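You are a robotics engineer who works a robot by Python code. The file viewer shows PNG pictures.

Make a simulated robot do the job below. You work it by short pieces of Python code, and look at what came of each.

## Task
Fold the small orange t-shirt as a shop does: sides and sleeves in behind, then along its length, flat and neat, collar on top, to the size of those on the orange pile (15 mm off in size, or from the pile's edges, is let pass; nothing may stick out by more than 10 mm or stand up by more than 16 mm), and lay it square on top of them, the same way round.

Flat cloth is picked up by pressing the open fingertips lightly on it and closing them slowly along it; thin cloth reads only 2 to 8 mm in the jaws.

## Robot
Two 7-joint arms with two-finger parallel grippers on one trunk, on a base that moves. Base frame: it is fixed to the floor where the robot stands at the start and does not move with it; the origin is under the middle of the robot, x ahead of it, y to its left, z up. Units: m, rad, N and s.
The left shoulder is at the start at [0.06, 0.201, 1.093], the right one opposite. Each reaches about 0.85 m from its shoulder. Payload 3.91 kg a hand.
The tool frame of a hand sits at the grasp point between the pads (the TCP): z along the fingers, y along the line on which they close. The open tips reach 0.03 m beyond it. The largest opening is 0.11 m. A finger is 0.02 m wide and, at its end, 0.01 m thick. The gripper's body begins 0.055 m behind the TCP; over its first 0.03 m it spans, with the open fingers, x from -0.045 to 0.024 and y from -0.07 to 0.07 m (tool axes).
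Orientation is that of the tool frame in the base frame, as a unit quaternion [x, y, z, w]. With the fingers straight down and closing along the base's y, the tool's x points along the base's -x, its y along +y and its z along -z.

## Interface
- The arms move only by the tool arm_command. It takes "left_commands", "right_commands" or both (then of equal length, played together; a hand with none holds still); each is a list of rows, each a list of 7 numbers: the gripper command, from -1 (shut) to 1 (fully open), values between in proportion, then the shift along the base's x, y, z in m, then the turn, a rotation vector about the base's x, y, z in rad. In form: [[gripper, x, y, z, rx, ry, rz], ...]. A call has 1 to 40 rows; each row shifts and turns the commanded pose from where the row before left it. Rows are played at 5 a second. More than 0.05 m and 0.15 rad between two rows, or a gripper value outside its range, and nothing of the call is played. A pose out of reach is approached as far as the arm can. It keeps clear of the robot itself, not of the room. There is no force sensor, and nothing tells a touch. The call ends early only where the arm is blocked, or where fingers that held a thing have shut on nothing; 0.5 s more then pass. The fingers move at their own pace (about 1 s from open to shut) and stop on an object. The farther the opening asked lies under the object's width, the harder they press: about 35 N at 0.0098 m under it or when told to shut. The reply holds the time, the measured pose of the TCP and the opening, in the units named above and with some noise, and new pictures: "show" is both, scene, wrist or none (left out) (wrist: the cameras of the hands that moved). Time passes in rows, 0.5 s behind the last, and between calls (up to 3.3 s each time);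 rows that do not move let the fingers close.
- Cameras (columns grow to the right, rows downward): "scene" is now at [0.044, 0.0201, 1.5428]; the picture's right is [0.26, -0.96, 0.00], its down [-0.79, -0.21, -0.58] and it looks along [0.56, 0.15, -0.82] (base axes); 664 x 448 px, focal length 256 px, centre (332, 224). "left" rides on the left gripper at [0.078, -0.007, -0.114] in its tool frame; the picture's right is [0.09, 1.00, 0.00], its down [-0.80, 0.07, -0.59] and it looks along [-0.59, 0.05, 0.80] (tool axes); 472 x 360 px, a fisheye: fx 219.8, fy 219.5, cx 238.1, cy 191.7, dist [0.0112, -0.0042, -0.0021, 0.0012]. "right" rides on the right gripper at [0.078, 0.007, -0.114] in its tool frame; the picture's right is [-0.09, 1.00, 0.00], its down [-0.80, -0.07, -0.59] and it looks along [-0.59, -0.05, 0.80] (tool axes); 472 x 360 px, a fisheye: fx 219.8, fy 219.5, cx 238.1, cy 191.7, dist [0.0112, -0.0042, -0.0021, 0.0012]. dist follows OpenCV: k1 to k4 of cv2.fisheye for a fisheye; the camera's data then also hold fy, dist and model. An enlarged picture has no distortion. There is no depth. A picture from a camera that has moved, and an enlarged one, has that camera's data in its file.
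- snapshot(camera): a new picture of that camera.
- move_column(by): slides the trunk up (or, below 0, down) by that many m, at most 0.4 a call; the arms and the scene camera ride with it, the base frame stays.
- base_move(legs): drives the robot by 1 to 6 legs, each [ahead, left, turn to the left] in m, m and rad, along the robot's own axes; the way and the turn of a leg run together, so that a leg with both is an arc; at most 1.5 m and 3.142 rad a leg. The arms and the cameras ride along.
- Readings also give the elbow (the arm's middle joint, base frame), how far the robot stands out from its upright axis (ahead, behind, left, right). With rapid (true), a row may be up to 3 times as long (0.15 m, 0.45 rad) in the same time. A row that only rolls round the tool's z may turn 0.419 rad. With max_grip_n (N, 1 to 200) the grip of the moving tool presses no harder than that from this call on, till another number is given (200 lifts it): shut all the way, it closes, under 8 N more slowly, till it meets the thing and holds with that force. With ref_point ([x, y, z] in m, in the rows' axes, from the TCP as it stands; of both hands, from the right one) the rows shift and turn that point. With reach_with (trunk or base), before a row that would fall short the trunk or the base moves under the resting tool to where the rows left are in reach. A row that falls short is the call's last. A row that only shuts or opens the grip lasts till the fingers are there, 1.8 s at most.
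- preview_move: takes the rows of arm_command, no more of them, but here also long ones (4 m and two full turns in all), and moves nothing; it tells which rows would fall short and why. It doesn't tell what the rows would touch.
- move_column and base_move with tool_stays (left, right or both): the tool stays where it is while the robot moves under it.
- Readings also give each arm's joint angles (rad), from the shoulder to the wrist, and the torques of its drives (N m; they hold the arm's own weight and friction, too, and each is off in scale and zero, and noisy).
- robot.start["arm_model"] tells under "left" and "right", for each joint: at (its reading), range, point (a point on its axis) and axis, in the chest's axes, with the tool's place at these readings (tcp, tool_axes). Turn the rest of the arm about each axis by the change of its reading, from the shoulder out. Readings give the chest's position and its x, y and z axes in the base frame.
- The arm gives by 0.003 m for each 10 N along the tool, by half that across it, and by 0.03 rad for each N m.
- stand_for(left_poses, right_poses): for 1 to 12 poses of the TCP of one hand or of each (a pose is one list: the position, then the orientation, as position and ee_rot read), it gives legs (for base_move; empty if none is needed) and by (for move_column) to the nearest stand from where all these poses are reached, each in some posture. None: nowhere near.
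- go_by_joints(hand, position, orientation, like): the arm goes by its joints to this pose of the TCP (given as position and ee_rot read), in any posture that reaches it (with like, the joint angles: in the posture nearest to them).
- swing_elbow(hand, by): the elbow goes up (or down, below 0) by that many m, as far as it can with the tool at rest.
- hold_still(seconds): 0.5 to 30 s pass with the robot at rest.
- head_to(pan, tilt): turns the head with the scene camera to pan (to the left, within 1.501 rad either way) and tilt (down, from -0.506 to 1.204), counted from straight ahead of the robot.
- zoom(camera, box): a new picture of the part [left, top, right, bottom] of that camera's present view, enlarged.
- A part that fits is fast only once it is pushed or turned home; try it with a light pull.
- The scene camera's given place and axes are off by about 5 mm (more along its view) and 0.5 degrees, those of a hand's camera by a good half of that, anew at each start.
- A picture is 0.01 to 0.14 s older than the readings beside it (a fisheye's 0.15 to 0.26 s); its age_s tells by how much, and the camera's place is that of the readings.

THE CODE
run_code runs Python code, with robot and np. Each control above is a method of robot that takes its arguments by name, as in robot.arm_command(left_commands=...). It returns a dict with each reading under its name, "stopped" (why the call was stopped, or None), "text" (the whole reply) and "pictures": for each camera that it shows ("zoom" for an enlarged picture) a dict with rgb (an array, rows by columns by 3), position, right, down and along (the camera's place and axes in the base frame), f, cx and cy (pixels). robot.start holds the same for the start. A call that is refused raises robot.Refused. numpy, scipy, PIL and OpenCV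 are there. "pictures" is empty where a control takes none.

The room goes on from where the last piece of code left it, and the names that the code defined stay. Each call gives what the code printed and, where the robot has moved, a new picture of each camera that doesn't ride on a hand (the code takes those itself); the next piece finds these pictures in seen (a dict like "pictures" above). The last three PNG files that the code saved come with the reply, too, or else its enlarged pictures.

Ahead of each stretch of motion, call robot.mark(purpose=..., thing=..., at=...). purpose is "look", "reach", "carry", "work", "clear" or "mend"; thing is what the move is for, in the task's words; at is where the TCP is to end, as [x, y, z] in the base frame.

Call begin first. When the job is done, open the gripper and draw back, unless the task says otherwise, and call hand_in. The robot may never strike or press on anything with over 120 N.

Request:
begin()

```text
The code runs in /workdir/runs/start0.
time_s: 0.0
left_position: [0.3799, 0.2328, 1.1216]
left_ee_rot: [0.0, 1.0, -0.001, -0.001]
left_opening: 0.1099
left_joint angles: [-0.164, 0.087, -0.005, 1.831, -0.358, 1.299, 0.269]
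left_joint torques: [-3.57, -4.99, 2.03, -3.92, -0.03, 0.01, 0.03]
left_elbow: [0.089, 0.312, 1.411]
right_position: [0.3656, -0.0908, 1.0667]
right_ee_rot: [0.003, 1.0, 0.0, -0.003]
right_opening: 0.1099
right_joint angles: [-0.457, 0.304, 0.045, 1.93, -0.354, 1.112, 0.7]
right_joint torques: [-3.08, -9.94, 1.38, -6.84, 0.07, -0.03, 0.02]
right_elbow: [0.151, -0.27, 1.412]
trunk travel left (down, up): [-0.537, 0.053]
robot x, y, heading: [0.002, 0.0003, -0.003]
stands out: [0.43, 0.29, 0.38, 0.34]
chest position: [0.0014, 0.0003, 1.093]
chest axes: [[1.0, 0.0, -0.0013], [0.0, 1.0, -0.0003], [0.0013, 0.0003, 1.0]]
head pan, tilt: [0.265, 0.953]
at 0 s; pictures: scene
```

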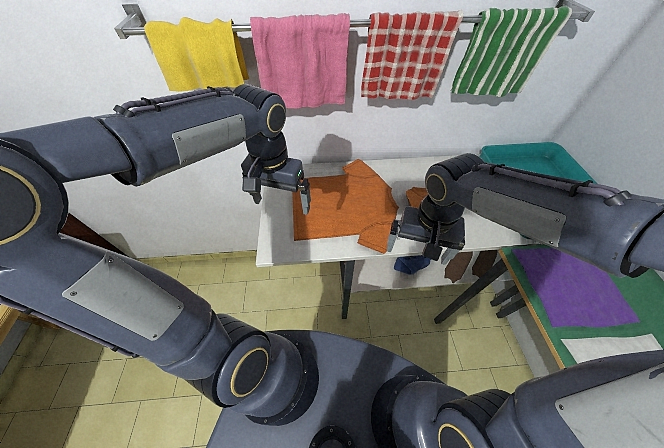

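```python
import json
print({k:v for k,v in robot.start.items() if k not in('pictures','text')})
from PIL import Image
def save(p,name,scale=1):
    im=Image.fromarray(p['rgb'] if isinstance(p,dict) else p)
    if scale!=1: im=im.resize((int(im.width*scale),int(im.height*scale)),Image.LANCZOS)
    im.save(name)
z=robot.zoom(camera='scene',box=[250,130,550,330]); print(z['text']);
print({k:v for k,v in z['pictures']['zoom'].items() if k!='rgb'}, z['pictures']['zoom']['rgb'].shape)
save(z['pictures']['zoom'],'z.png')
l=robot.snapshot(camera='left'); r=robot.snapshot(camera='right')
print({k:v for k,v in l['pictures']['left'].items() if k!='rgb'})
save(l['pictures']['left'],'l.png',2); save(r['pictures']['right'],'r.png',2)
```

```text
{'stopped': None, 'time_s': 0.0, 'left_position': [0.3799, 0.2328, 1.1216], 'left_ee_rot': [0.0, 1.0, -0.001, -0.001], 'left_opening': 0.1099, 'left_joint angles': [-0.164, 0.087, -0.005, 1.831, -0.358, 1.299, 0.269], 'left_joint torques': [-3.57, -4.99, 2.03, -3.92, -0.03, 0.01, 0.03], 'left_elbow': [0.089, 0.312, 1.411], 'right_position': [0.3656, -0.0908, 1.0667], 'right_ee_rot': [0.003, 1.0, 0.0, -0.003], 'right_opening': 0.1099, 'right_joint angles': [-0.457, 0.304, 0.045, 1.93, -0.354, 1.112, 0.7], 'right_joint torques': [-3.08, -9.94, 1.38, -6.84, 0.07, -0.03, 0.02], 'right_elbow': [0.151, -0.27, 1.412], 'trunk travel left (down, up)': [-0.537, 0.053], 'robot x, y, heading': [0.002, 0.0003, -0.003], 'stands out': [0.43, 0.29, 0.38, 0.34], 'chest position': [0.0014, 0.0003, 1.093], 'chest axes': [[1.0, 0.0, -0.0013], [0.0, 1.0, -0.0003], [0.0013, 0.0003, 1.0]], 'head pan, tilt': [0.265, 0.953], 'arm_model': {'left': {'at': [-0.16354, 0.08657, -0.00506, 1.8312, -0.35779, 1.29922, 0.26913], 'range': [[-2.25147, 2.25147], [-1.46608, 2.05949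], [-2.56563, 2.56563], [0.03491, 2.6529], [-2.86234, 2.86234], [-2.00713, 2.00713], [-3.00197, 3.00197]], 'point': [[0.0588, 0.1459, -0.1508], [0.0586, 0.2011, 0.0004], [0.0671, 0.2343, 0.0958], [0.087, 0.312, 0.3184], [0.1797, 0.2864, 0.2917], [0.3768, 0.2322, 0.235], [0.3769, 0.2322, 0.165]], 'axis': [[-0.0012, 0.3426, 0.9395], [0.1632, 0.9269, -0.3378], [-0.084, -0.3281, -0.9409], [0.1582, 0.9279, -0.3377], [-0.9291, 0.2557, 0.2674], [0.2653, 0.9642, -0.0002], [-0.0007, 0.0004, 1.0]], 'slides': [False, False, False, False, False, False, False], 'tcp': [0.377, 0.2321, 0.03], 'tool_axes': [[-1.0, -0.0006, -0.0007], [-0.0006, 1.0, -0.0004], [0.0007, -0.0004, -1.0]]}, 'right': {'at': [-0.45797, 0.30369, 0.04485, 1.93068, -0.35465, 1.11143, 0.70005], 'range': [[-2.25147, 2.25147], [-1.46608, 2.05949], [-2.56563, 2.56563], [0.03491, 2.6529], [-2.86234, 2.86234], [-2.00713, 2.00713], [-3.00197, 3.00197]], 'point': [[0.0588, -0.1465, -0.1509], [0.0586, -0.2017, 0.0002], [0.0856, -0.2224, 0.0958], [0.1488, -0.2705, 0.3186], [0.2175, -0.2132, 0.2742], [0.3634, -0.0915, 0.1798], [0.3632, -0.0915, 0.1098]], 'axis': [[0.0012, 0.3432, -0.9393], [-0.4426, 0.8425, 0.3072], [0.2669, -0.2033, 0.942], [-0.4806, 0.8192, 0.313], [0.6878, 0.5735, -0.445], [-0.6396, 0.7687, 0.0021], [-0.0028, 0.0004, -1.0]], 'slides': [False, False, False, False, False, False, False], 'tcp': [0.3628, -0.0915, -0.0252], 'tool_axes': [[-1.0, 0.006, 0.0028], [0.006, 1.0, 0.0004], [-0.0028, 0.0004, -1.0]]}}}
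2.21 times; it has an f, cx and cy of its own
{'position': array([0.044 , 0.0201, 1.5428]), 'right': array([ 0.2628, -0.9648,  0.    ]), 'down': array([-0.7872, -0.2144, -0.5783]), 'along': array([ 0.5579,  0.152 , -0.8158]), 'f': 565.9, 'cx': 181.5, 'cy': 210.7, 'age_s': 0.02} (448, 664, 3)
{'position': array([0.3018, 0.226 , 1.2361]), 'right': array([-0.0883,  0.9961, -0.0019]), 'down': array([0.8027, 0.0722, 0.5921]), 'along': array([ 0.5899,  0.0507, -0.8059]), 'f': 219.8, 'cx': 238.1, 'cy': 191.7, 'fy': 219.5, 'dist': array([ 0.0112, -0.0042, -0.0021,  0.0012]), 'model': 'fisheye', 'age_s': 0.185}
at 0 s; pictures: z.png, l.png, r.png
```

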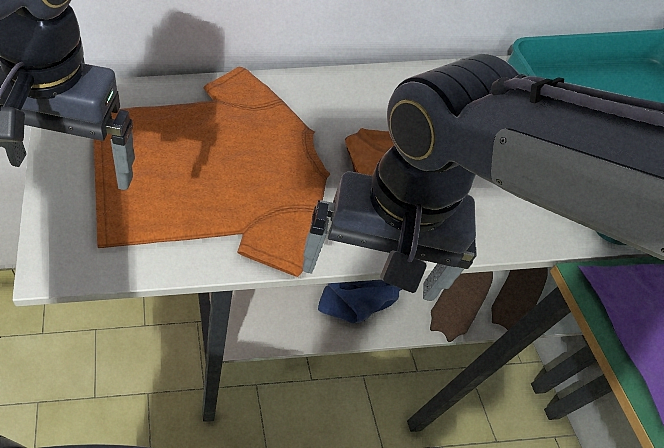

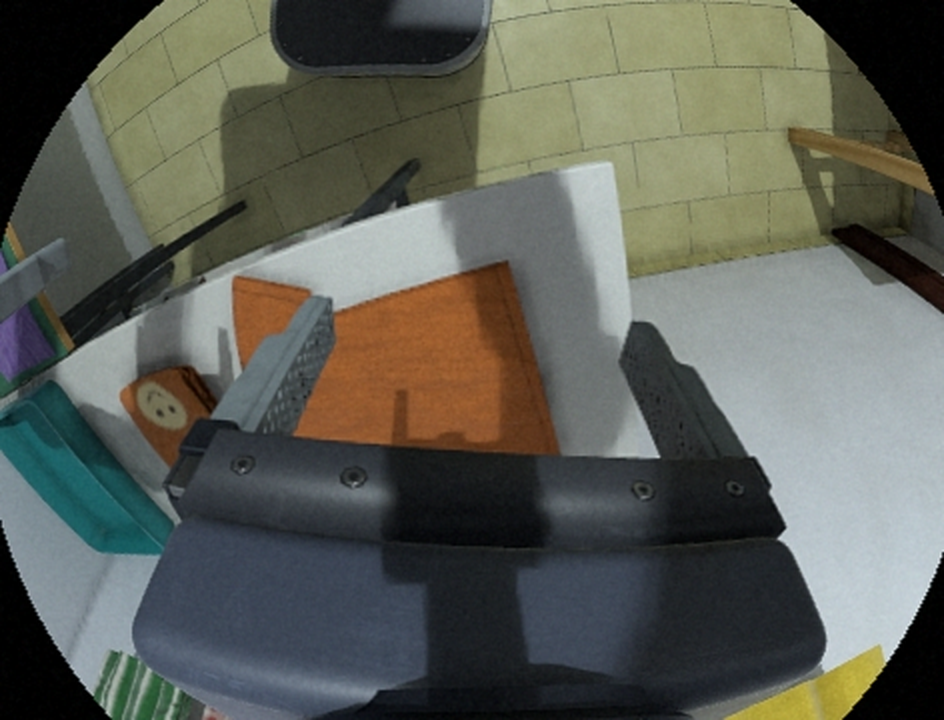

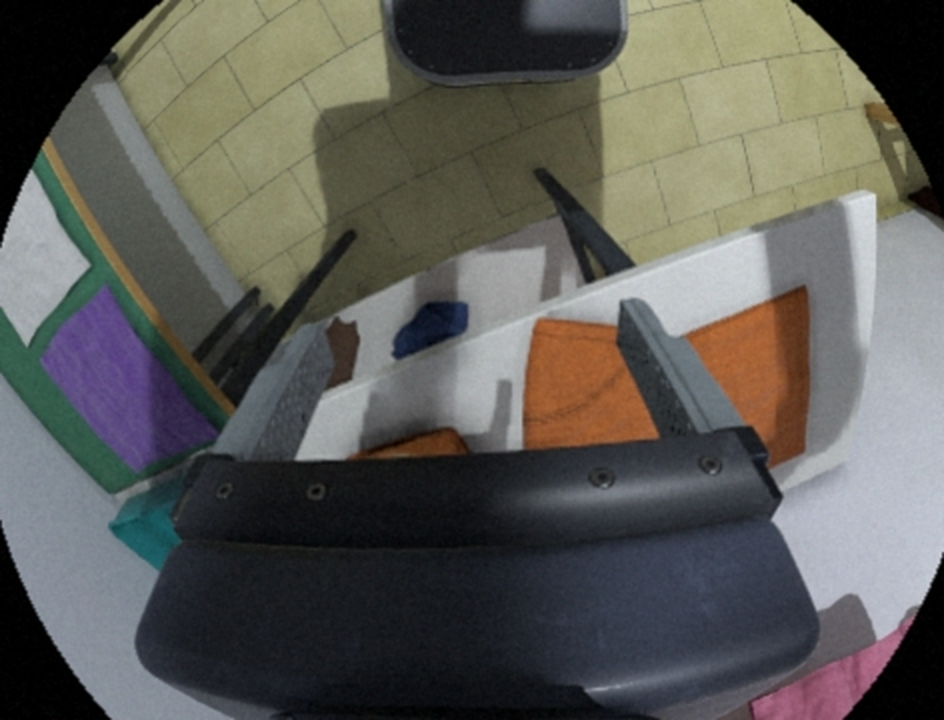

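```python
import cv2
def ray(p,u,v):
    if p.get('model')=='fisheye':
        K=np.array([[p['f'],0,p['cx']],[0,p['fy'],p['cy']],[0,0,1.]])
        xd=(u-p['cx'])/p['f']; yd=(v-p['cy'])/p['fy']; rd=np.hypot(xd,yd); th=rd; k=p['dist']
        for _ in range(20):
            th=rd/(1+k[0]*th**2+k[1]*th**4+k[2]*th**6+k[3]*th**8)
        d=np.array([np.sin(th)*xd/max(rd,1e-9),np.sin(th)*yd/max(rd,1e-9),np.cos(th)])
    else:
        d=np.array([(u-p['cx'])/p['f'],(v-p['cy'])/p['f'],1.])
    w=d[0]*np.array(p['right'])+d[1]*np.array(p['down'])+d[2]*np.array(p['along'])
    return np.array(p['position']),w/np.linalg.norm(w)
def onz(p,u,v,z):
    o,d=ray(p,u,v); return o+d*(z-o[2])/d[2]
def proj(p,P):
    P=np.asarray(P,float); q=P-np.array(p['position'])
    x=q@np.array(p['right']); y=q@np.array(p['down']); zz=q@np.array(p['along'])
    if p.get('model')=='fisheye':
        r=np.hypot(x,y); th=np.arctan2(r,zz); k=p['dist']
        td=th*(1+k[0]*th**2+k[1]*th**4+k[2]*th**6+k[3]*th**8)
        return np.stack([p['cx']+p['f']*td*x/np.maximum(r,1e-9),p['cy']+p['fy']*td*y/np.maximum(r,1e-9)],-1)
    return np.stack([p['cx']+p['f']*x/zz,p['cy']+p['f']*y/zz],-1)
def tri(obs):
    A=np.zeros((3,3));b=np.zeros(3)
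    rs=[ray(*o) for o in obs]
    for o,d in rs:
        M=np.eye(3)-np.outer(d,d);A+=M;b+=M@o
    X=np.linalg.solve(A,b)
    return X,[round(float(np.linalg.norm(np.cross(X-o,d))),4) for o,d in rs]
Z=z['pictures']['zoom'];L=l['pictures']['left'];R=r['pictures']['right']
print(tri([(Z,13,300),(L,612/2-.25,163/2-.25),(R,872/2-.25,192/2-.25)]))
print(tri([(Z,97,247.5),(L,509/2-.25,261/2-.25),(R,807/2-.25,286/2-.25)]))
print(tri([(Z,298,276),(L,234/2-.25,277/2-.25),(R,535/2-.25,319/2-.25)]))
z2=robot.zoom(camera='left',box=[40,150,160,260])['pictures']['zoom'];save(z2,'a.png')
z3=robot.zoom(camera='scene',box=[280,145,440,260])['pictures']['zoom'];save(z3,'b.png',1.5)
```

```text
(array([0.3439148 , 0.36435415, 0.78258639]), [0.0043, 0.0031, 0.0031])
(array([0.46129191, 0.27211693, 0.79270749]), [0.0064, 0.0017, 0.0054])
(array([ 0.49291204, -0.04400766,  0.7922299 ]), [0.0058, 0.003, 0.0029])
at 0 s; pictures: a.png, b.png
```

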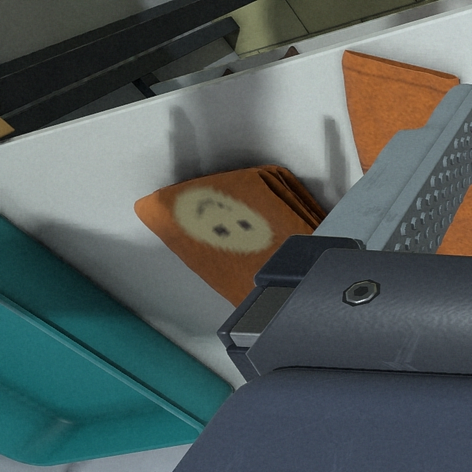

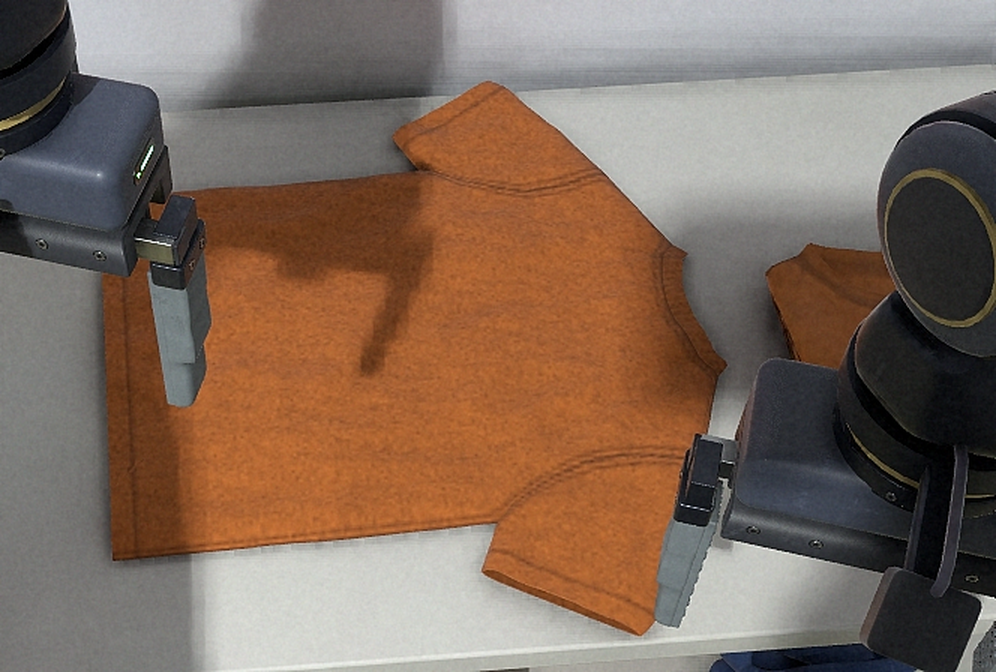

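```python
from PIL import ImageDraw
def ortho(p,z,c,ang,w,h,res=0.001,grid=0.05):
    # picture: up = direction ang (base), right = ang-90deg ; centre c
    a=np.array([np.cos(ang),np.sin(ang)]); b=np.array([np.sin(ang),-np.cos(ang)])
    W=int(w/res);H=int(h/res)
    uu,vv=np.meshgrid((np.arange(W)-W/2)*res,(H/2-np.arange(H))*res)
    P=np.stack([c[0]+uu*b[0]+vv*a[0],c[1]+uu*b[1]+vv*a[1],np.full_like(uu,z)],-1)
    m=proj(p,P).astype(np.float32)
    im=cv2.remap(p['rgb'],m[...,0],m[...,1],cv2.INTER_CUBIC)
    return im
def gridon(im,c,res,step=0.05):
    I=Image.fromarray(im);d=ImageDraw.Draw(I,'RGBA');H,W=im.shape[:2]
    for x in np.arange(np.ceil((c[0]-H/2*res)/step)*step,c[0]+H/2*res,step):
        v=H/2-(x-c[0])/res; d.line([(0,v),(W,v)],fill=(0,0,255,70)); d.text((2,v),'%.2f'%x,fill=(0,0,255,255))
    for y in np.arange(np.ceil((c[1]-W/2*res)/step)*step,c[1]+W/2*res,step):
        u=W/2-(y-c[1])/res; d.line([(u,0),(u,H)],fill=(0,0,255,70)); d.text((u+2,2),'%.2f'%y,fill=(0,0,255,255))
    return np.array(I)
zz=robot.zoom(camera='scene',box=[240,110,620,366])['pictures']['zoom']
c=(0.62,-0.1)
save(gridon(ortho(zz,0.79,c,0,1.3,0.9),c,0.001),'a.png')
save(gridon(ortho(L,0.79,c,0,1.3,0.9),c,0.001),'b.png')
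```

```text
at 0 s; pictures: a.png, b.png
```

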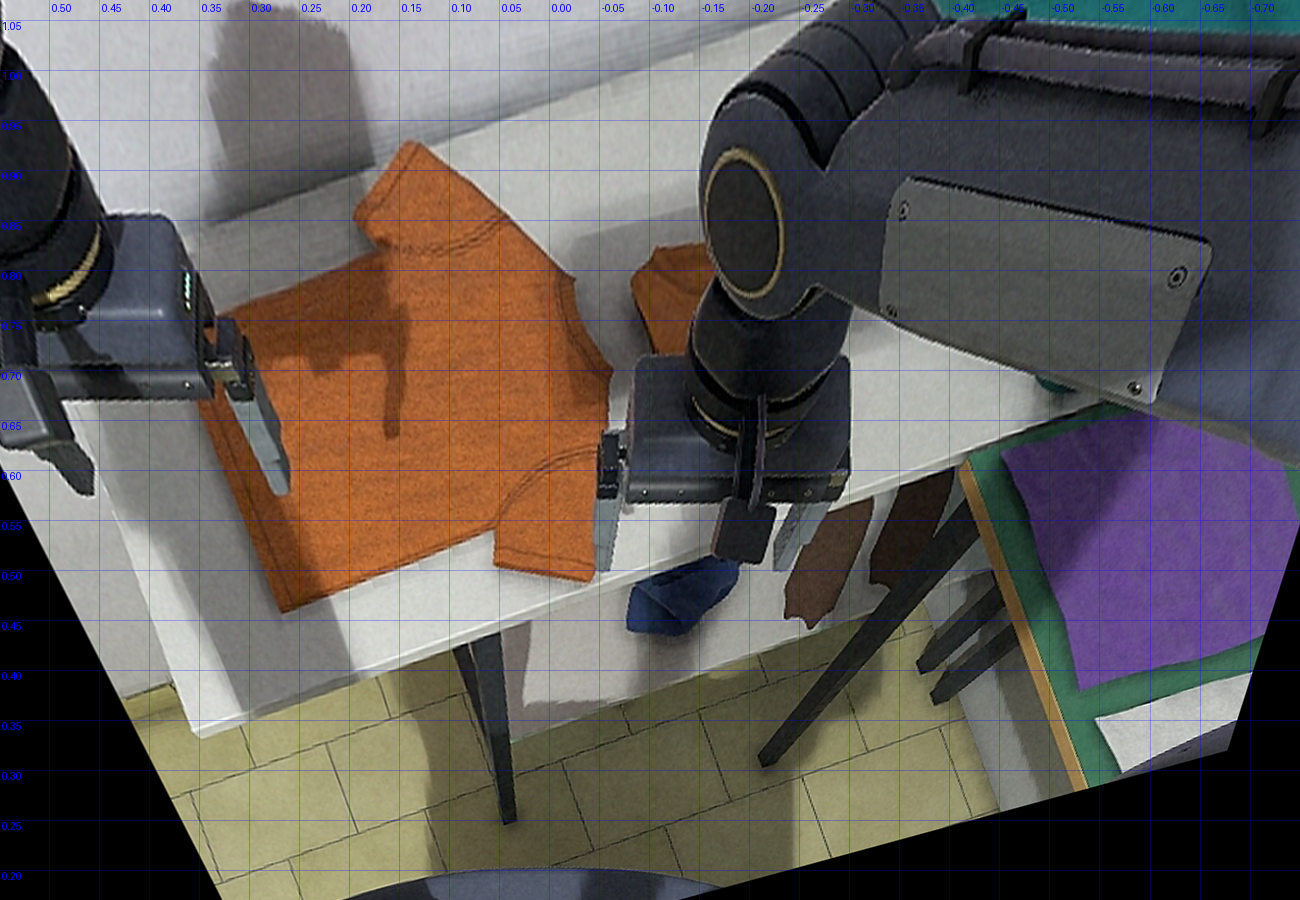

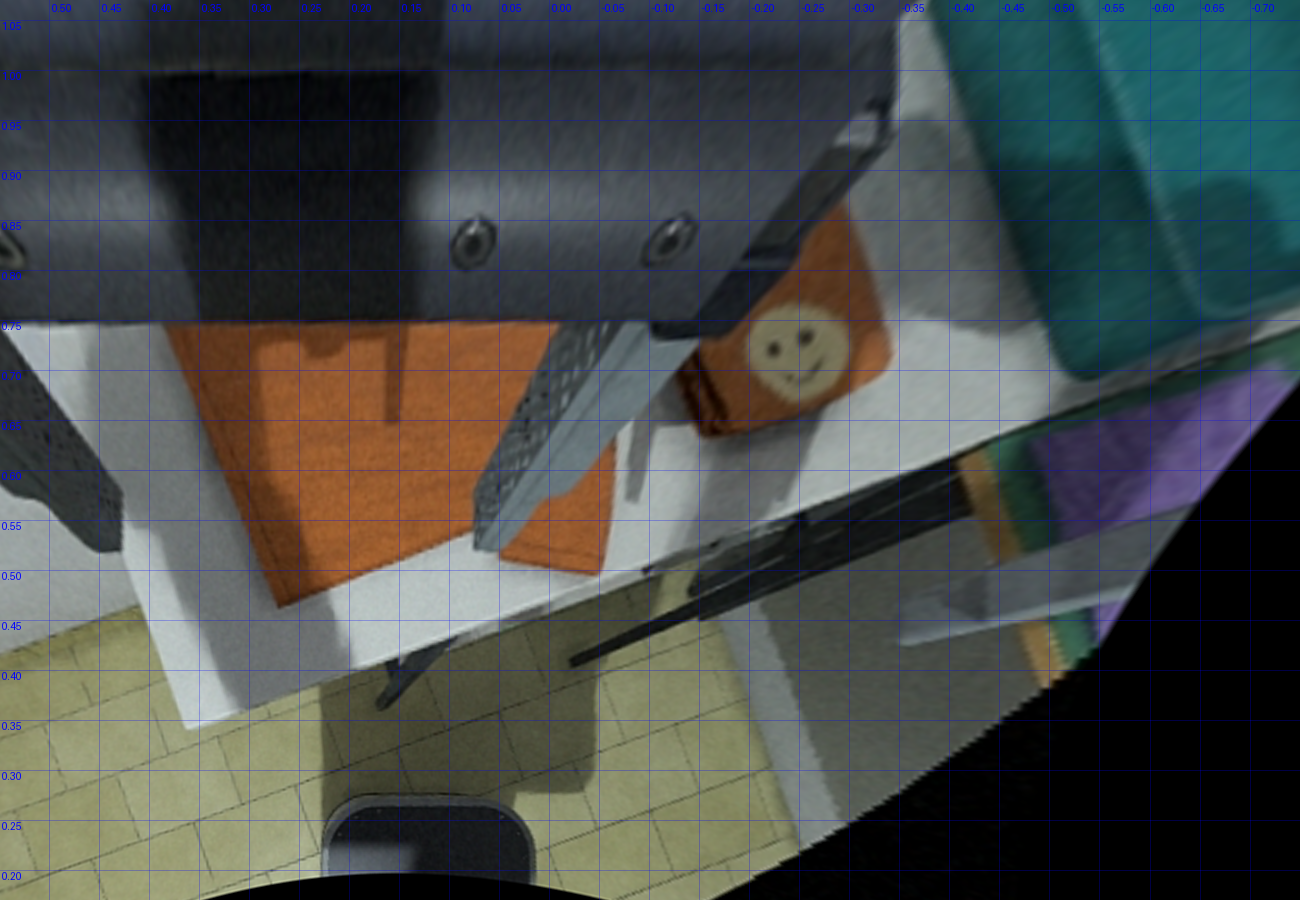

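```python
S0=robot.snapshot(camera='scene')['pictures']['scene']
def uv(P,a=0.34): return np.array([P[0]*np.sin(a)-P[1]*np.cos(a),P[0]*np.cos(a)+P[1]*np.sin(a)])
for px in [(150,258),(255,250)]:
    P=onz(S0,*px,0);print('wall floor',P,uv(P))
for px in [(632/2,279/2),(830/2,245/2)]:
    P=onz(L,*px,0);print('wall floor L',P,uv(P))
for px in [(13,300),(200,287),(550,262),(130,80),(500,57)]:
    P=onz(Z,*px,0.788);print('table',P,uv(P))
for px in [(345,318),(438,322)]:
    P=onz(S0,*px,0);print('legs',P,uv(P))
def onv(p,u,v,vv,a=0.34):
    o,d=ray(p,u,v);n=np.array([np.cos(a),np.sin(a),0]);return o+d*(vv-o@n)/(d@n)
for vv in (0.86,0.9,0.94):
  for px in [(122,33),(340,22),(590,12),(300,108),(400,99),(205,88)]:
    P=onv(S0,*px,vv);print(vv,px,uv(P).round(3),P[2].round(3))
a=robot.zoom(camera='scene',box=[230,0,530,200])['pictures']['zoom'];save(a,'a.png',1.5)
a=robot.zoom(camera='left',box=[250,100,400,250])['pictures']['zoom'];save(a,'b.png',1.5)
```

```text
wall floor [0.50401446 1.42034239 0.        ] [-1.1709521   0.94882784]
wall floor [0.74733935 0.76227477 0.        ] [-0.46941007  0.95876645]
wall floor L [0.75892695 0.75309753 0.        ] [-0.45689387  0.96663023]
wall floor L [0.48237099 1.50654124 0.        ] [-1.25943429  0.95716956]
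table [0.33976678 0.35748539 0.788     ] [-0.22371318  0.43953348]
table [0.4327735  0.09741666 0.788     ] [0.05248437 0.44048644]
table [ 0.61575037 -0.41083308  0.788     ] [0.5926596  0.44349401]
table [0.8359284 0.3401924 0.788    ] [-0.04194664  0.90152517]
table [ 1.09772923 -0.36120882  0.788     ] [0.70660983 0.91443088]
legs [0.46686519 0.05630202 0.        ] [0.10261452 0.45891533]
legs [ 0.58700728 -0.47083981  0.        ] [0.63964578 0.39638485]
0.86 (122, 33) [-0.481  0.86 ] 1.293
0.86 (340, 22) [0.077 0.86 ] 1.303
0.86 (590, 12) [0.754 0.86 ] 1.311
0.86 (300, 108) [-0.051  0.86 ] 1.072
0.86 (400, 99) [0.283 0.86 ] 1.09
0.86 (205, 88) [-0.331  0.86 ] 1.148
0.9 (122, 33) [-0.504  0.9  ] 1.28
0.9 (340, 22) [0.081 0.9  ] 1.292
0.9 (590, 12) [0.791 0.9  ] 1.299
0.9 (300, 108) [-0.053  0.9  ] 1.049
0.9 (400, 99) [0.297 0.9  ] 1.067
0.9 (205, 88) [-0.347  0.9  ] 1.129
0.94 (122, 33) [-0.528  0.94 ] 1.268
0.94 (340, 22) [0.085 0.94 ] 1.28
0.94 (590, 12) [0.829 0.94 ] 1.288
0.94 (300, 108) [-0.055  0.94 ] 1.026
0.94 (400, 99) [0.311 0.94 ] 1.045
0.94 (205, 88) [-0.363  0.94 ] 1.11
at 0 s; pictures: a.png, b.png
```

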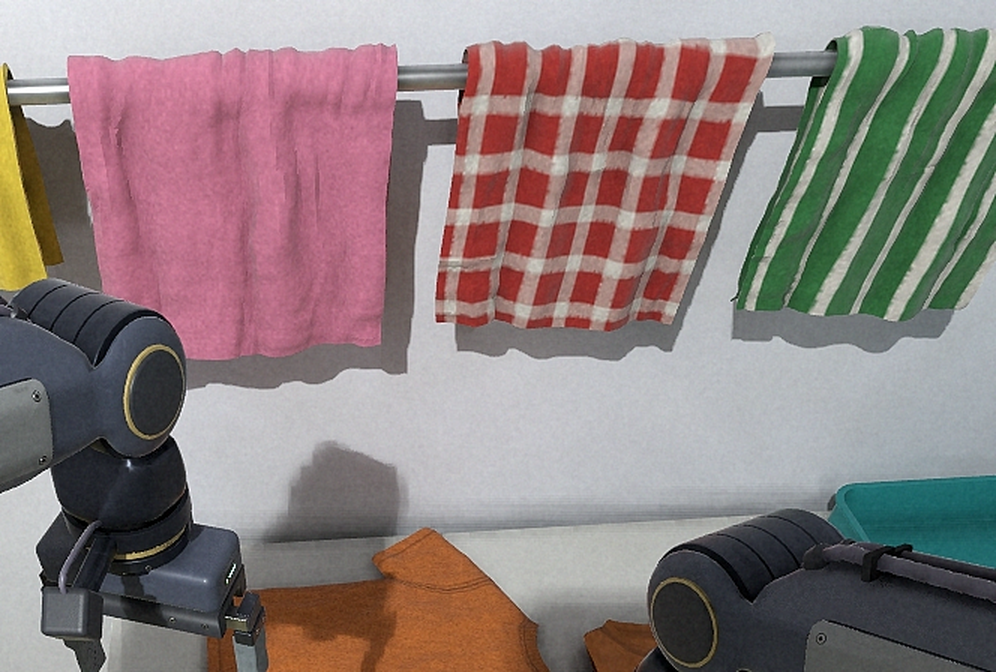

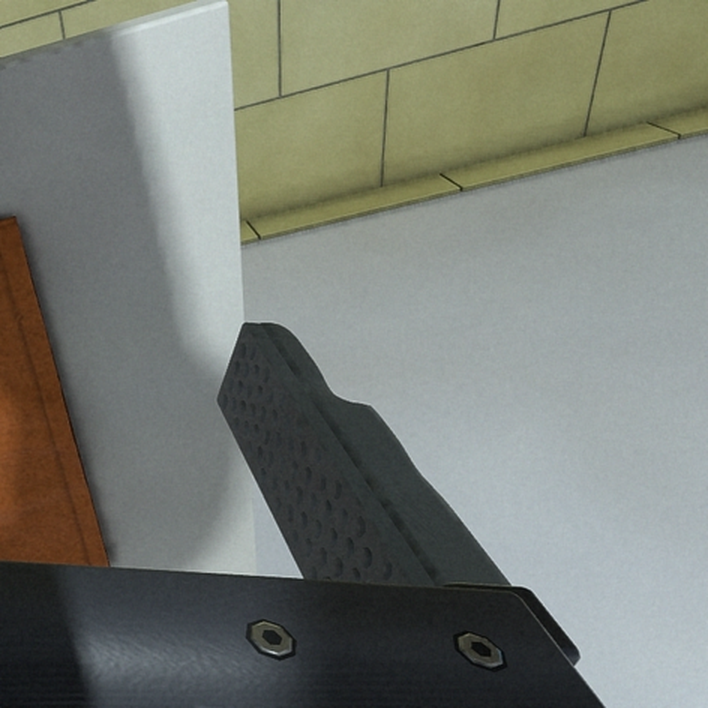

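```python
from scipy.spatial.transform import Rotation as Rot
from scipy.optimize import least_squares
AM=robot.start['arm_model']
def fk(h,q,pts=False):
    m=AM[h];Rm=np.eye(3);t=np.zeros(3);J=[]
    for i in range(7):
        ax=np.array(m['axis'][i]);ax/=np.linalg.norm(ax);p=np.array(m['point'][i])
        J.append(Rm@p+t)
        Ri=Rot.from_rotvec(ax*(q[i]-m['at'][i])).as_matrix()
        t=t+Rm@(p-Ri@p);Rm=Rm@Ri
    P=Rm@np.array(m['tcp'])+t;O=Rm@np.array(m['tool_axes']).T
    return (P,O,J) if pts else (P,O)
def ik(h,P,O,base,zc=1.093,q0=None):
    Rb=Rot.from_euler('z',base[2]).as_matrix();c=np.array([base[0],base[1],zc])
    Pl=Rb.T@(P-c);Ol=Rb.T@O;m=AM[h];rg=np.array(m['range'])
    q0=np.array(m['at']) if q0 is None else np.array(q0)
    def f(q):
        p,o=fk(h,q);return np.r_[(p-Pl)*10,Rot.from_matrix(o@Ol.T).as_rotvec()*2,(q-q0)*0.003]
    s=least_squares(f,np.clip(q0,rg[:,0]+.06,rg[:,1]-.06),bounds=(rg[:,0]+.05,rg[:,1]-.05))
    return s.x,np.linalg.norm(s.fun[:3])/10,np.linalg.norm(s.fun[3:6])/2
A=0.375
U=np.array([np.sin(A),-np.cos(A),0]);V=np.array([np.cos(A),np.sin(A),0]);ZZ=np.array([0,0,1.])
def W(u,v,z): return u*U+v*V+z*ZZ
def UV(P): P=np.asarray(P);return np.array([P@U,P@V,P[2]])
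R0=Rot.from_euler('z',A)*Rot.from_quat([0,1,0,0])
def ori(yaw,tv=0,tu=0):
    # yaw about z (0: closing along u, camera toward robot); tv>0 fingers point to the wall; tu>0 fingers point to +u
    return (Rot.from_rotvec(U*tv)*Rot.from_rotvec(-V*tu)*Rot.from_euler('z',yaw)*R0)
print(ori(0,0.5).apply([0,0,1])@V, ori(0,0,0.5).apply([0,0,1])@U, ori(np.pi/2).apply([1,0,0])@U)
d=np.pi/180
tests=[('left',(-0.06,0.53,0.82),ori(-90*d)),('right',(0.18,0.47,0.82),ori(90*d)),
('left',(-0.06,0.44,0.86),ori(-90*d)),('right',(0.18,0.38,0.86),ori(90*d)),
('left',(-0.06,0.57,0.83),ori(-90*d,-45*d)),('right',(0.18,0.65,0.83),ori(90*d,-45*d)),
('left',(-0.06,0.72,0.82),ori(-90*d)),('right',(0.18,0.79,0.82),ori(90*d)),
('left',(-0.06,0.81,0.82),ori(0,30*d)),('right',(0.18,0.87,0.82),ori(0,30*d)),
('left',(-0.06,0.58,0.83),ori(-90*d,45*d)),('right',(0.18,0.50,0.83),ori(90*d,45*d)),
('left',(0.38,0.61,0.86),ori(-90*d,55*d)),('right',(0.51,0.61,0.86),ori(90*d,55*d)),
('left',(0.38,0.76,1.03),ori(-90*d,30*d)),('right',(0.51,0.76,1.03),ori(90*d,30*d)),
]
for bu,bv in [(0.1,0.12),(0.15,0.10)]:
    b=W(bu,bv,0);print('stand',bu,bv)
    for h,p,o in tests:
        q,e,er=ik(h,W(*p),o.as_matrix(),(b[0],b[1],A));print(h,p,q.round(2),round(e,4),round(er,3))
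```

```text
0.47942553860420317 0.47942553860420317 1.0
stand 0.1 0.12
left (-0.06, 0.53, 0.82) [ 0.07  0.87  0.14  1.97 -1.01  0.55 -0.61] 0.0 0.0
right (0.18, 0.47, 0.82) [-0.21  0.93  0.1   2.1  -1.12  0.47 -0.2 ] 0.0 0.0
left (-0.06, 0.44, 0.86) [-0.02  0.67  0.11  2.3  -1.12  0.46 -0.39] 0.0 0.0
right (0.18, 0.38, 0.86) [-0.38  0.77  0.1   2.4  -1.24  0.41  0.13] 0.0 0.0
left (-0.06, 0.57, 0.83) [ 0.14  1.28  0.26  1.12 -0.45  1.62 -1.19] 0.0 0.0
right (0.18, 0.65, 0.83) [-0.15  1.64 -0.17  0.38 -0.01  1.96 -1.34] 0.0003 0.002
left (-0.06, 0.72, 0.82) [ 0.08  1.18  0.21  1.14 -0.69  0.95 -1.13] 0.0 0.0
right (0.18, 0.79, 0.82) [-0.1   1.49  0.17  0.53 -0.55  1.22 -1.23] 0.0 0.0
left (-0.06, 0.81, 0.82) [-0.15  1.22 -0.25  1.19 -0.48  0.27  0.46] 0.0 0.0
right (0.18, 0.87, 0.82) [-0.17  1.45 -0.1   0.72 -0.57  0.57  0.51] 0.0 0.0
left (-0.06, 0.58, 0.83) [ 0.32  1.03  0.32  2.24 -2.77  1.02  0.8 ] 0.0 0.0
right (0.18, 0.5, 0.83) [-0.24  1.17  0.13  2.37 -2.56  1.24  1.24] 0.0 0.0
left (0.38, 0.61, 0.86) [-1.11  1.58 -0.19  1.06 -1.35  0.81  0.52] 0.0 0.0
right (0.51, 0.61, 0.86) [ 0.27  0.85 -0.58  1.99 -0.77 -0.91 -1.29] 0.0 0.0
left (0.38, 0.76, 1.03) [-0.79  1.62  0.14  0.08 -0.76  1.23 -0.74] 0.0198 0.097
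right (0.51, 0.76, 1.03) [ 0.56  0.69  0.43  1.21 -0.61  0.75 -1.63] 0.0 0.0
stand 0.15 0.1
left (-0.06, 0.53, 0.82) [ 0.21  0.85  0.16  1.9  -0.96  0.58 -0.81] 0.0 0.0
right (0.18, 0.47, 0.82) [-0.28  1.01  0.16  1.96 -1.01  0.56 -0.23] 0.0 0.0
left (-0.06, 0.44, 0.86) [ 0.16  0.62  0.11  2.24 -1.05  0.48 -0.65] 0.0 0.0
right (0.18, 0.38, 0.86) [-0.44  0.85  0.18  2.25 -1.07  0.49  0.06] 0.0 0.0
left (-0.06, 0.57, 0.83) [ 0.19  1.29  0.22  1.01 -0.48  1.69 -1.31] 0.0 0.0
right (0.18, 0.65, 0.83) [-0.2   1.7  -0.12  0.25 -0.    1.96 -1.26] 0.012 0.073
left (-0.06, 0.72, 0.82) [ 0.16  1.2   0.21  1.03 -0.66  1.   -1.26] 0.0 0.0
right (0.18, 0.79, 0.82) [-0.21  1.72  0.04  0.08 -0.38  1.4  -1.29] 0.0041 0.021
left (-0.06, 0.81, 0.82) [ 0.    1.22 -0.14  1.08 -0.5   0.34  0.32] 0.0 0.0
right (0.18, 0.87, 0.82) [-0.22  1.64 -0.08  0.35 -0.51  0.76  0.46] 0.0 0.0
left (-0.06, 0.58, 0.83) [ 0.62  1.02  0.49  2.18 -2.81  0.91  0.57] 0.0 0.0
right (0.18, 0.5, 0.83) [-0.39  1.18  0.15  2.23 -2.4   1.14  1.2 ] 0.0 0.0
left (0.38, 0.61, 0.86) [-0.99  1.49 -0.12  1.24 -1.59  0.8   0.67] 0.0 0.0
right (0.51, 0.61, 0.86) [ 0.04  0.93 -0.69  2.03 -0.6  -0.95 -1.25] 0.0 0.0
left (0.38, 0.76, 1.03) [-0.72  1.59  0.04  0.08 -0.66  1.26 -0.82] 0.01 0.049
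right (0.51, 0.76, 1.03) [ 0.43  0.72  0.38  1.21 -0.66  0.74 -1.5 ] 0.0 0.0
at 0 s; pictures: none, as the robot has not moved
```

```python
robot.mark(purpose='reach',thing='orange t-shirt',at=list(W(0.21,0.486,1.067)))
res=robot.base_move(legs=[[0.141,-0.096,0.378]]);print(res['text'])
l=robot.snapshot(camera='left'); r=robot.snapshot(camera='right')
L1=l['pictures']['left'];R1=r['pictures']['right']
save(L1,'l.png',2); save(R1,'r.png',2)
```

```text
time_s: 1.9
left_position: [0.4231, 0.2864, 1.1216]
left_ee_rot: [-0.188, 0.982, -0.001, -0.002]
left_opening: 0.1099
left_joint angles: [-0.164, 0.089, -0.005, 1.829, -0.358, 1.302, 0.269]
left_joint torques: [-3.5, -5.56, 2.06, -3.86, -0.03, 0.06, 0.05]
left_elbow: [0.123, 0.253, 1.411]
right_position: [0.5294, -0.0197, 1.0663]
right_ee_rot: [-0.186, 0.983, -0.001, -0.003]
right_opening: 0.1099
right_joint angles: [-0.457, 0.305, 0.045, 1.93, -0.354, 1.112, 0.7]
right_joint torques: [-3.02, -10.84, 1.41, -6.63, 0.09, -0.01, 0.02]
right_elbow: [0.396, -0.266, 1.4109]
trunk travel left (down, up): [-0.537, 0.053]
robot x, y, heading: [0.155, -0.0697, 0.377]
stands out: [0.43, 0.29, 0.38, 0.34]
chest position: [0.1571, -0.0697, 1.093]
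chest axes: [[0.9291, 0.3698, -0.0017], [-0.3698, 0.9291, -0.0003], [0.0014, 0.0008, 1.0]]
head pan, tilt: [0.265, 0.953]
at 2 s; pictures: scene, l.png, r.png
```

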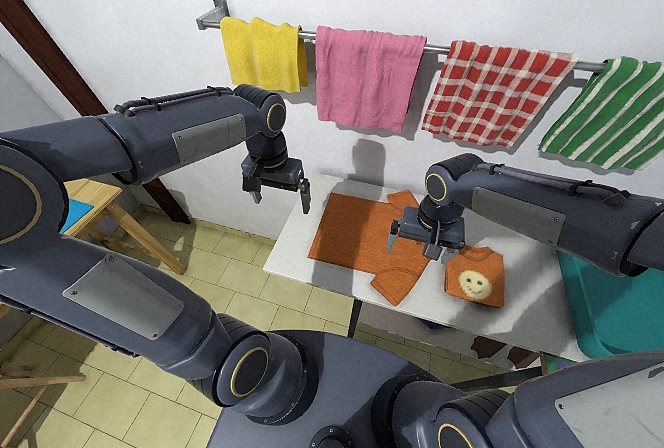

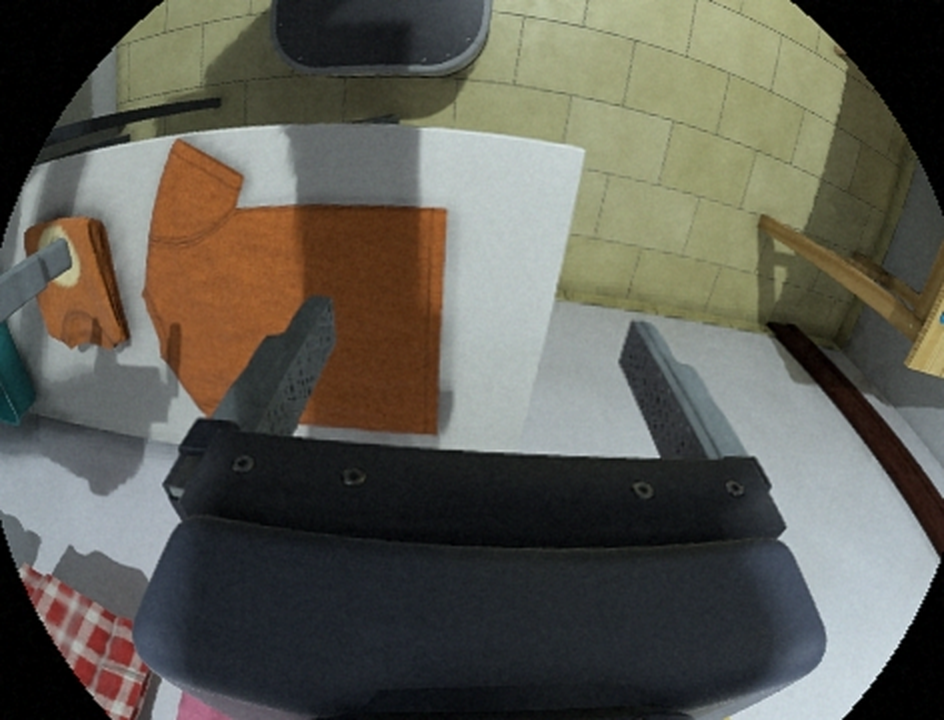

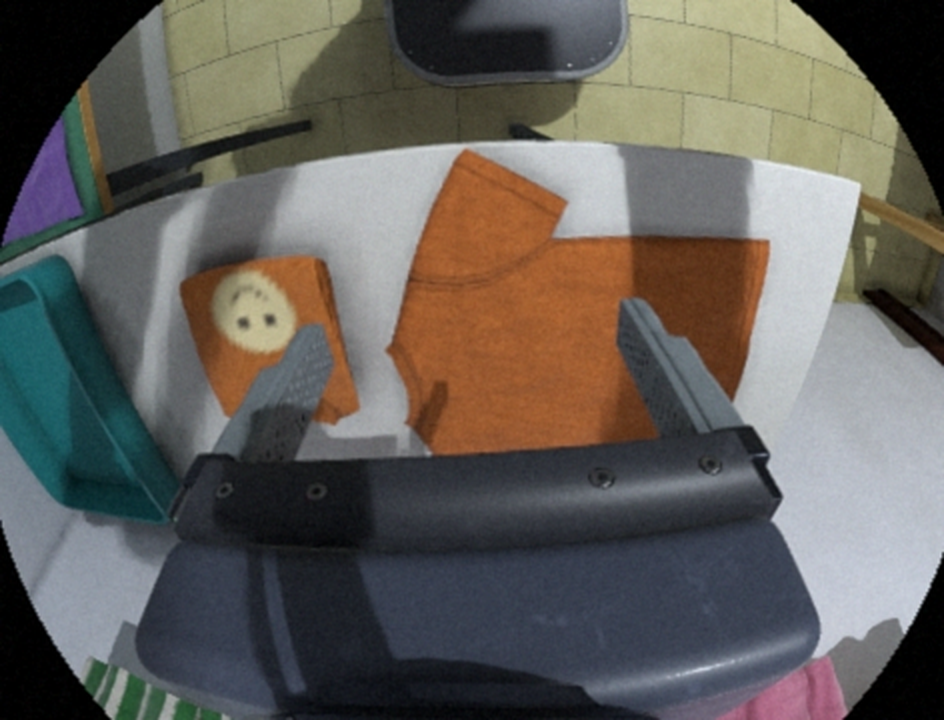

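```python
def zm(cam,box): return robot.zoom(camera=cam,box=list(box))['pictures']['zoom']
PS=zm('scene',[420,232,540,313]);PL=zm('left',[0,95,90,185]);PR=zm('right',[80,115,190,225])
save(PS,'a.png',2);save(PL,'b.png',2);save(PR,'c.png',2)
```

```text
at 2 s; pictures: a.png, b.png, c.png
```

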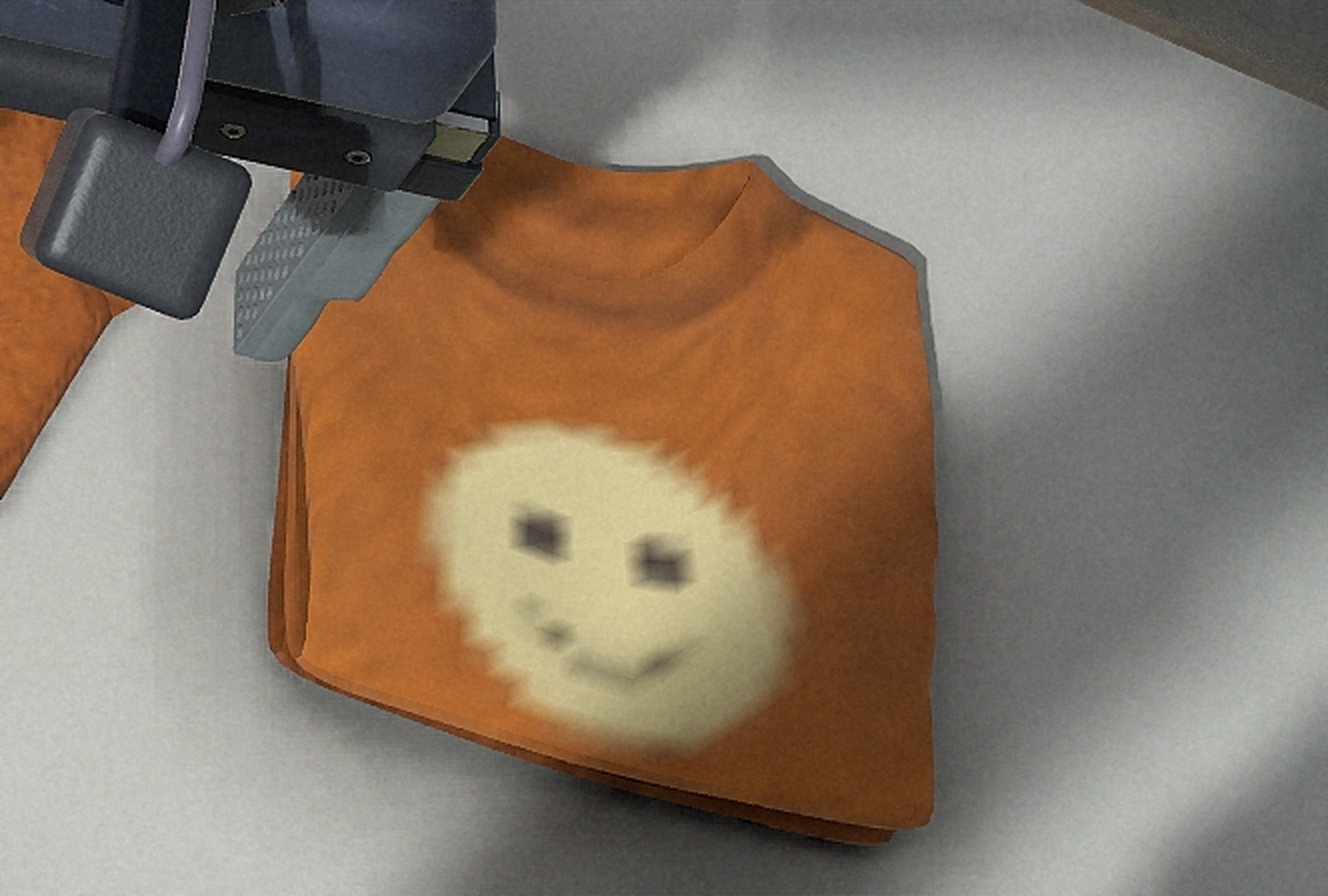

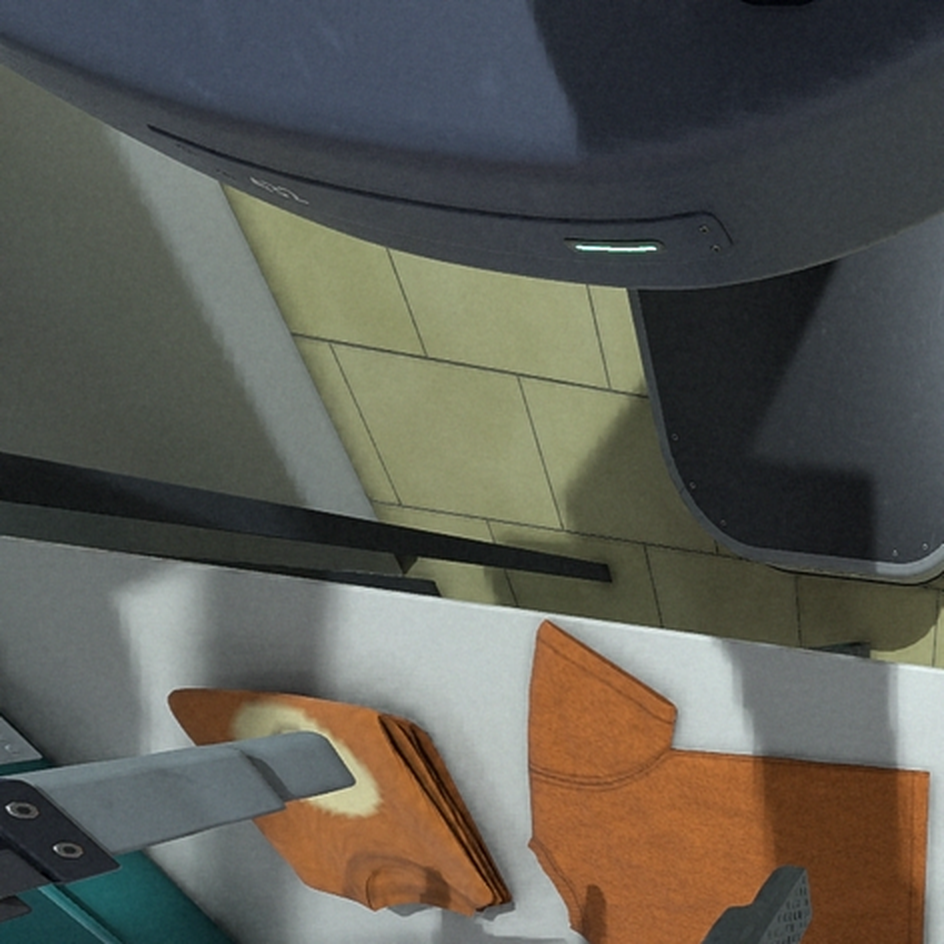

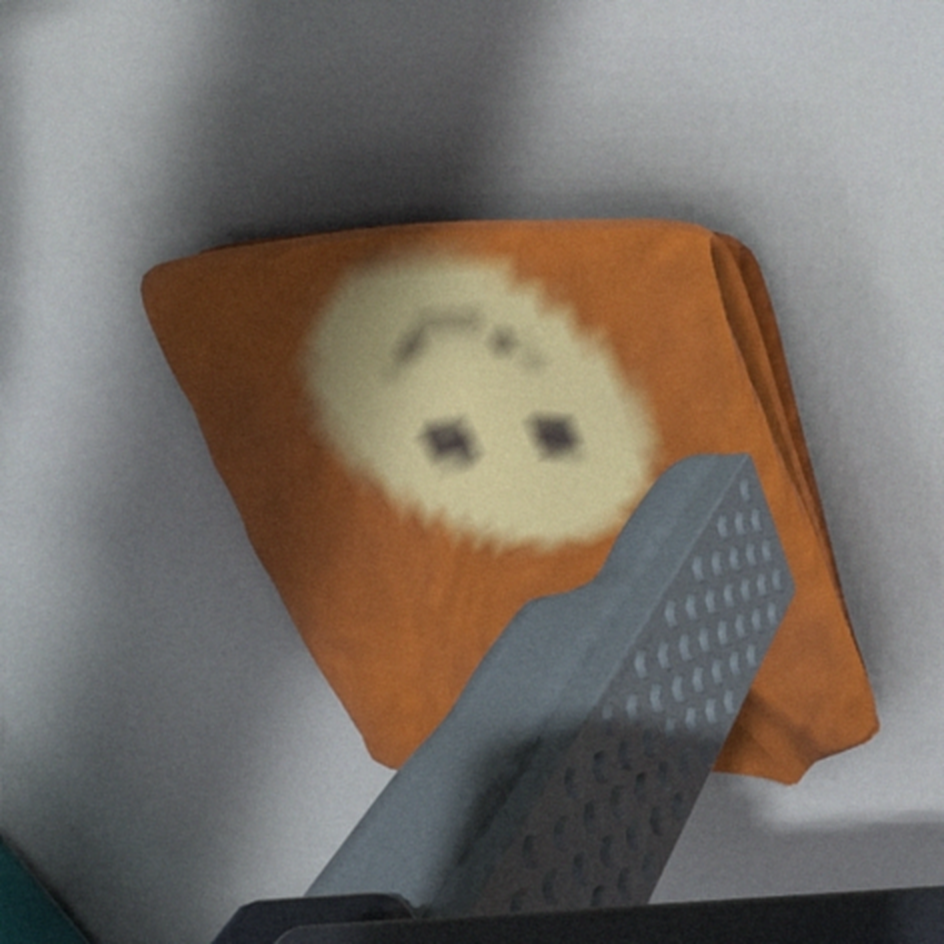

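```python
def orthoUV(p,z,u0,u1,v0,v1,res=0.0005,grid=0.02,lab=True):
    Wd=int(round((u1-u0)/res));H=int(round((v1-v0)/res))
    uu,vv=np.meshgrid(u0+np.arange(Wd)*res,v1-np.arange(H)*res)
    P=uu[...,None]*U+vv[...,None]*V+z*ZZ
    m=proj(p,P).astype(np.float32)
    im=cv2.remap(p['rgb'],m[...,0],m[...,1],cv2.INTER_CUBIC)
    if not grid: return im
    I=Image.fromarray(im);d=ImageDraw.Draw(I,'RGBA')
    for v in np.arange(np.ceil(v0/grid-1e-6)*grid,v1,grid):
        y=(v1-v)/res;d.line([(0,y),(Wd,y)],fill=(0,0,255,55));d.text((2,y),'%.2f'%v,fill=(0,0,255,255))
    for u in np.arange(np.ceil(u0/grid-1e-6)*grid,u1,grid):
        x=(u-u0)/res;d.line([(x,0),(x,H)],fill=(0,0,255,55));d.text((x+2,2),'%.2f'%u,fill=(0,0,255,255))
    return np.array(I)
def zpts(cam,pts,pad=6):
    s=robot.snapshot(camera=cam)['pictures'][cam];m=proj(s,np.array(pts));H,Wd=s['rgb'].shape[:2]
    b=[max(0,m[:,0].min()-pad),max(0,m[:,1].min()-pad),min(Wd,m[:,0].max()+pad),min(H,m[:,1].max()+pad)]
    return zm(cam,[int(round(x)) for x in b])
def zreg(cam,u0,u1,v0,v1,z,pad=3):
    return zpts(cam,[W(u,v,z) for u in (u0,(u0+u1)/2,u1) for v in (v0,(v0+v1)/2,v1)],pad)
reg=(-0.12,0.36,0.42,0.93)
SS=zreg('scene',*reg,0.787);SL=zreg('left',*reg,0.787);SR=zreg('right',*reg,0.787)
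for n,p in zip('abc',(SS,SL,SR)): save(orthoUV(p,0.787,*reg),n+'.png');print(UV(p['position']),p['f'],p['along'])
```

```text
[0.10253472 0.16329189 1.5428    ] 715.9 [ 0.4619  0.3475 -0.816 ]
[-0.10456216  0.42073621  1.2363    ] 301.2 [ 0.5276  0.2647 -0.8072]
[0.20552942 0.40829351 1.1793    ] 288.8 [ 0.5647  0.1632 -0.8091]
at 2 s; pictures: a.png, b.png, c.png
```

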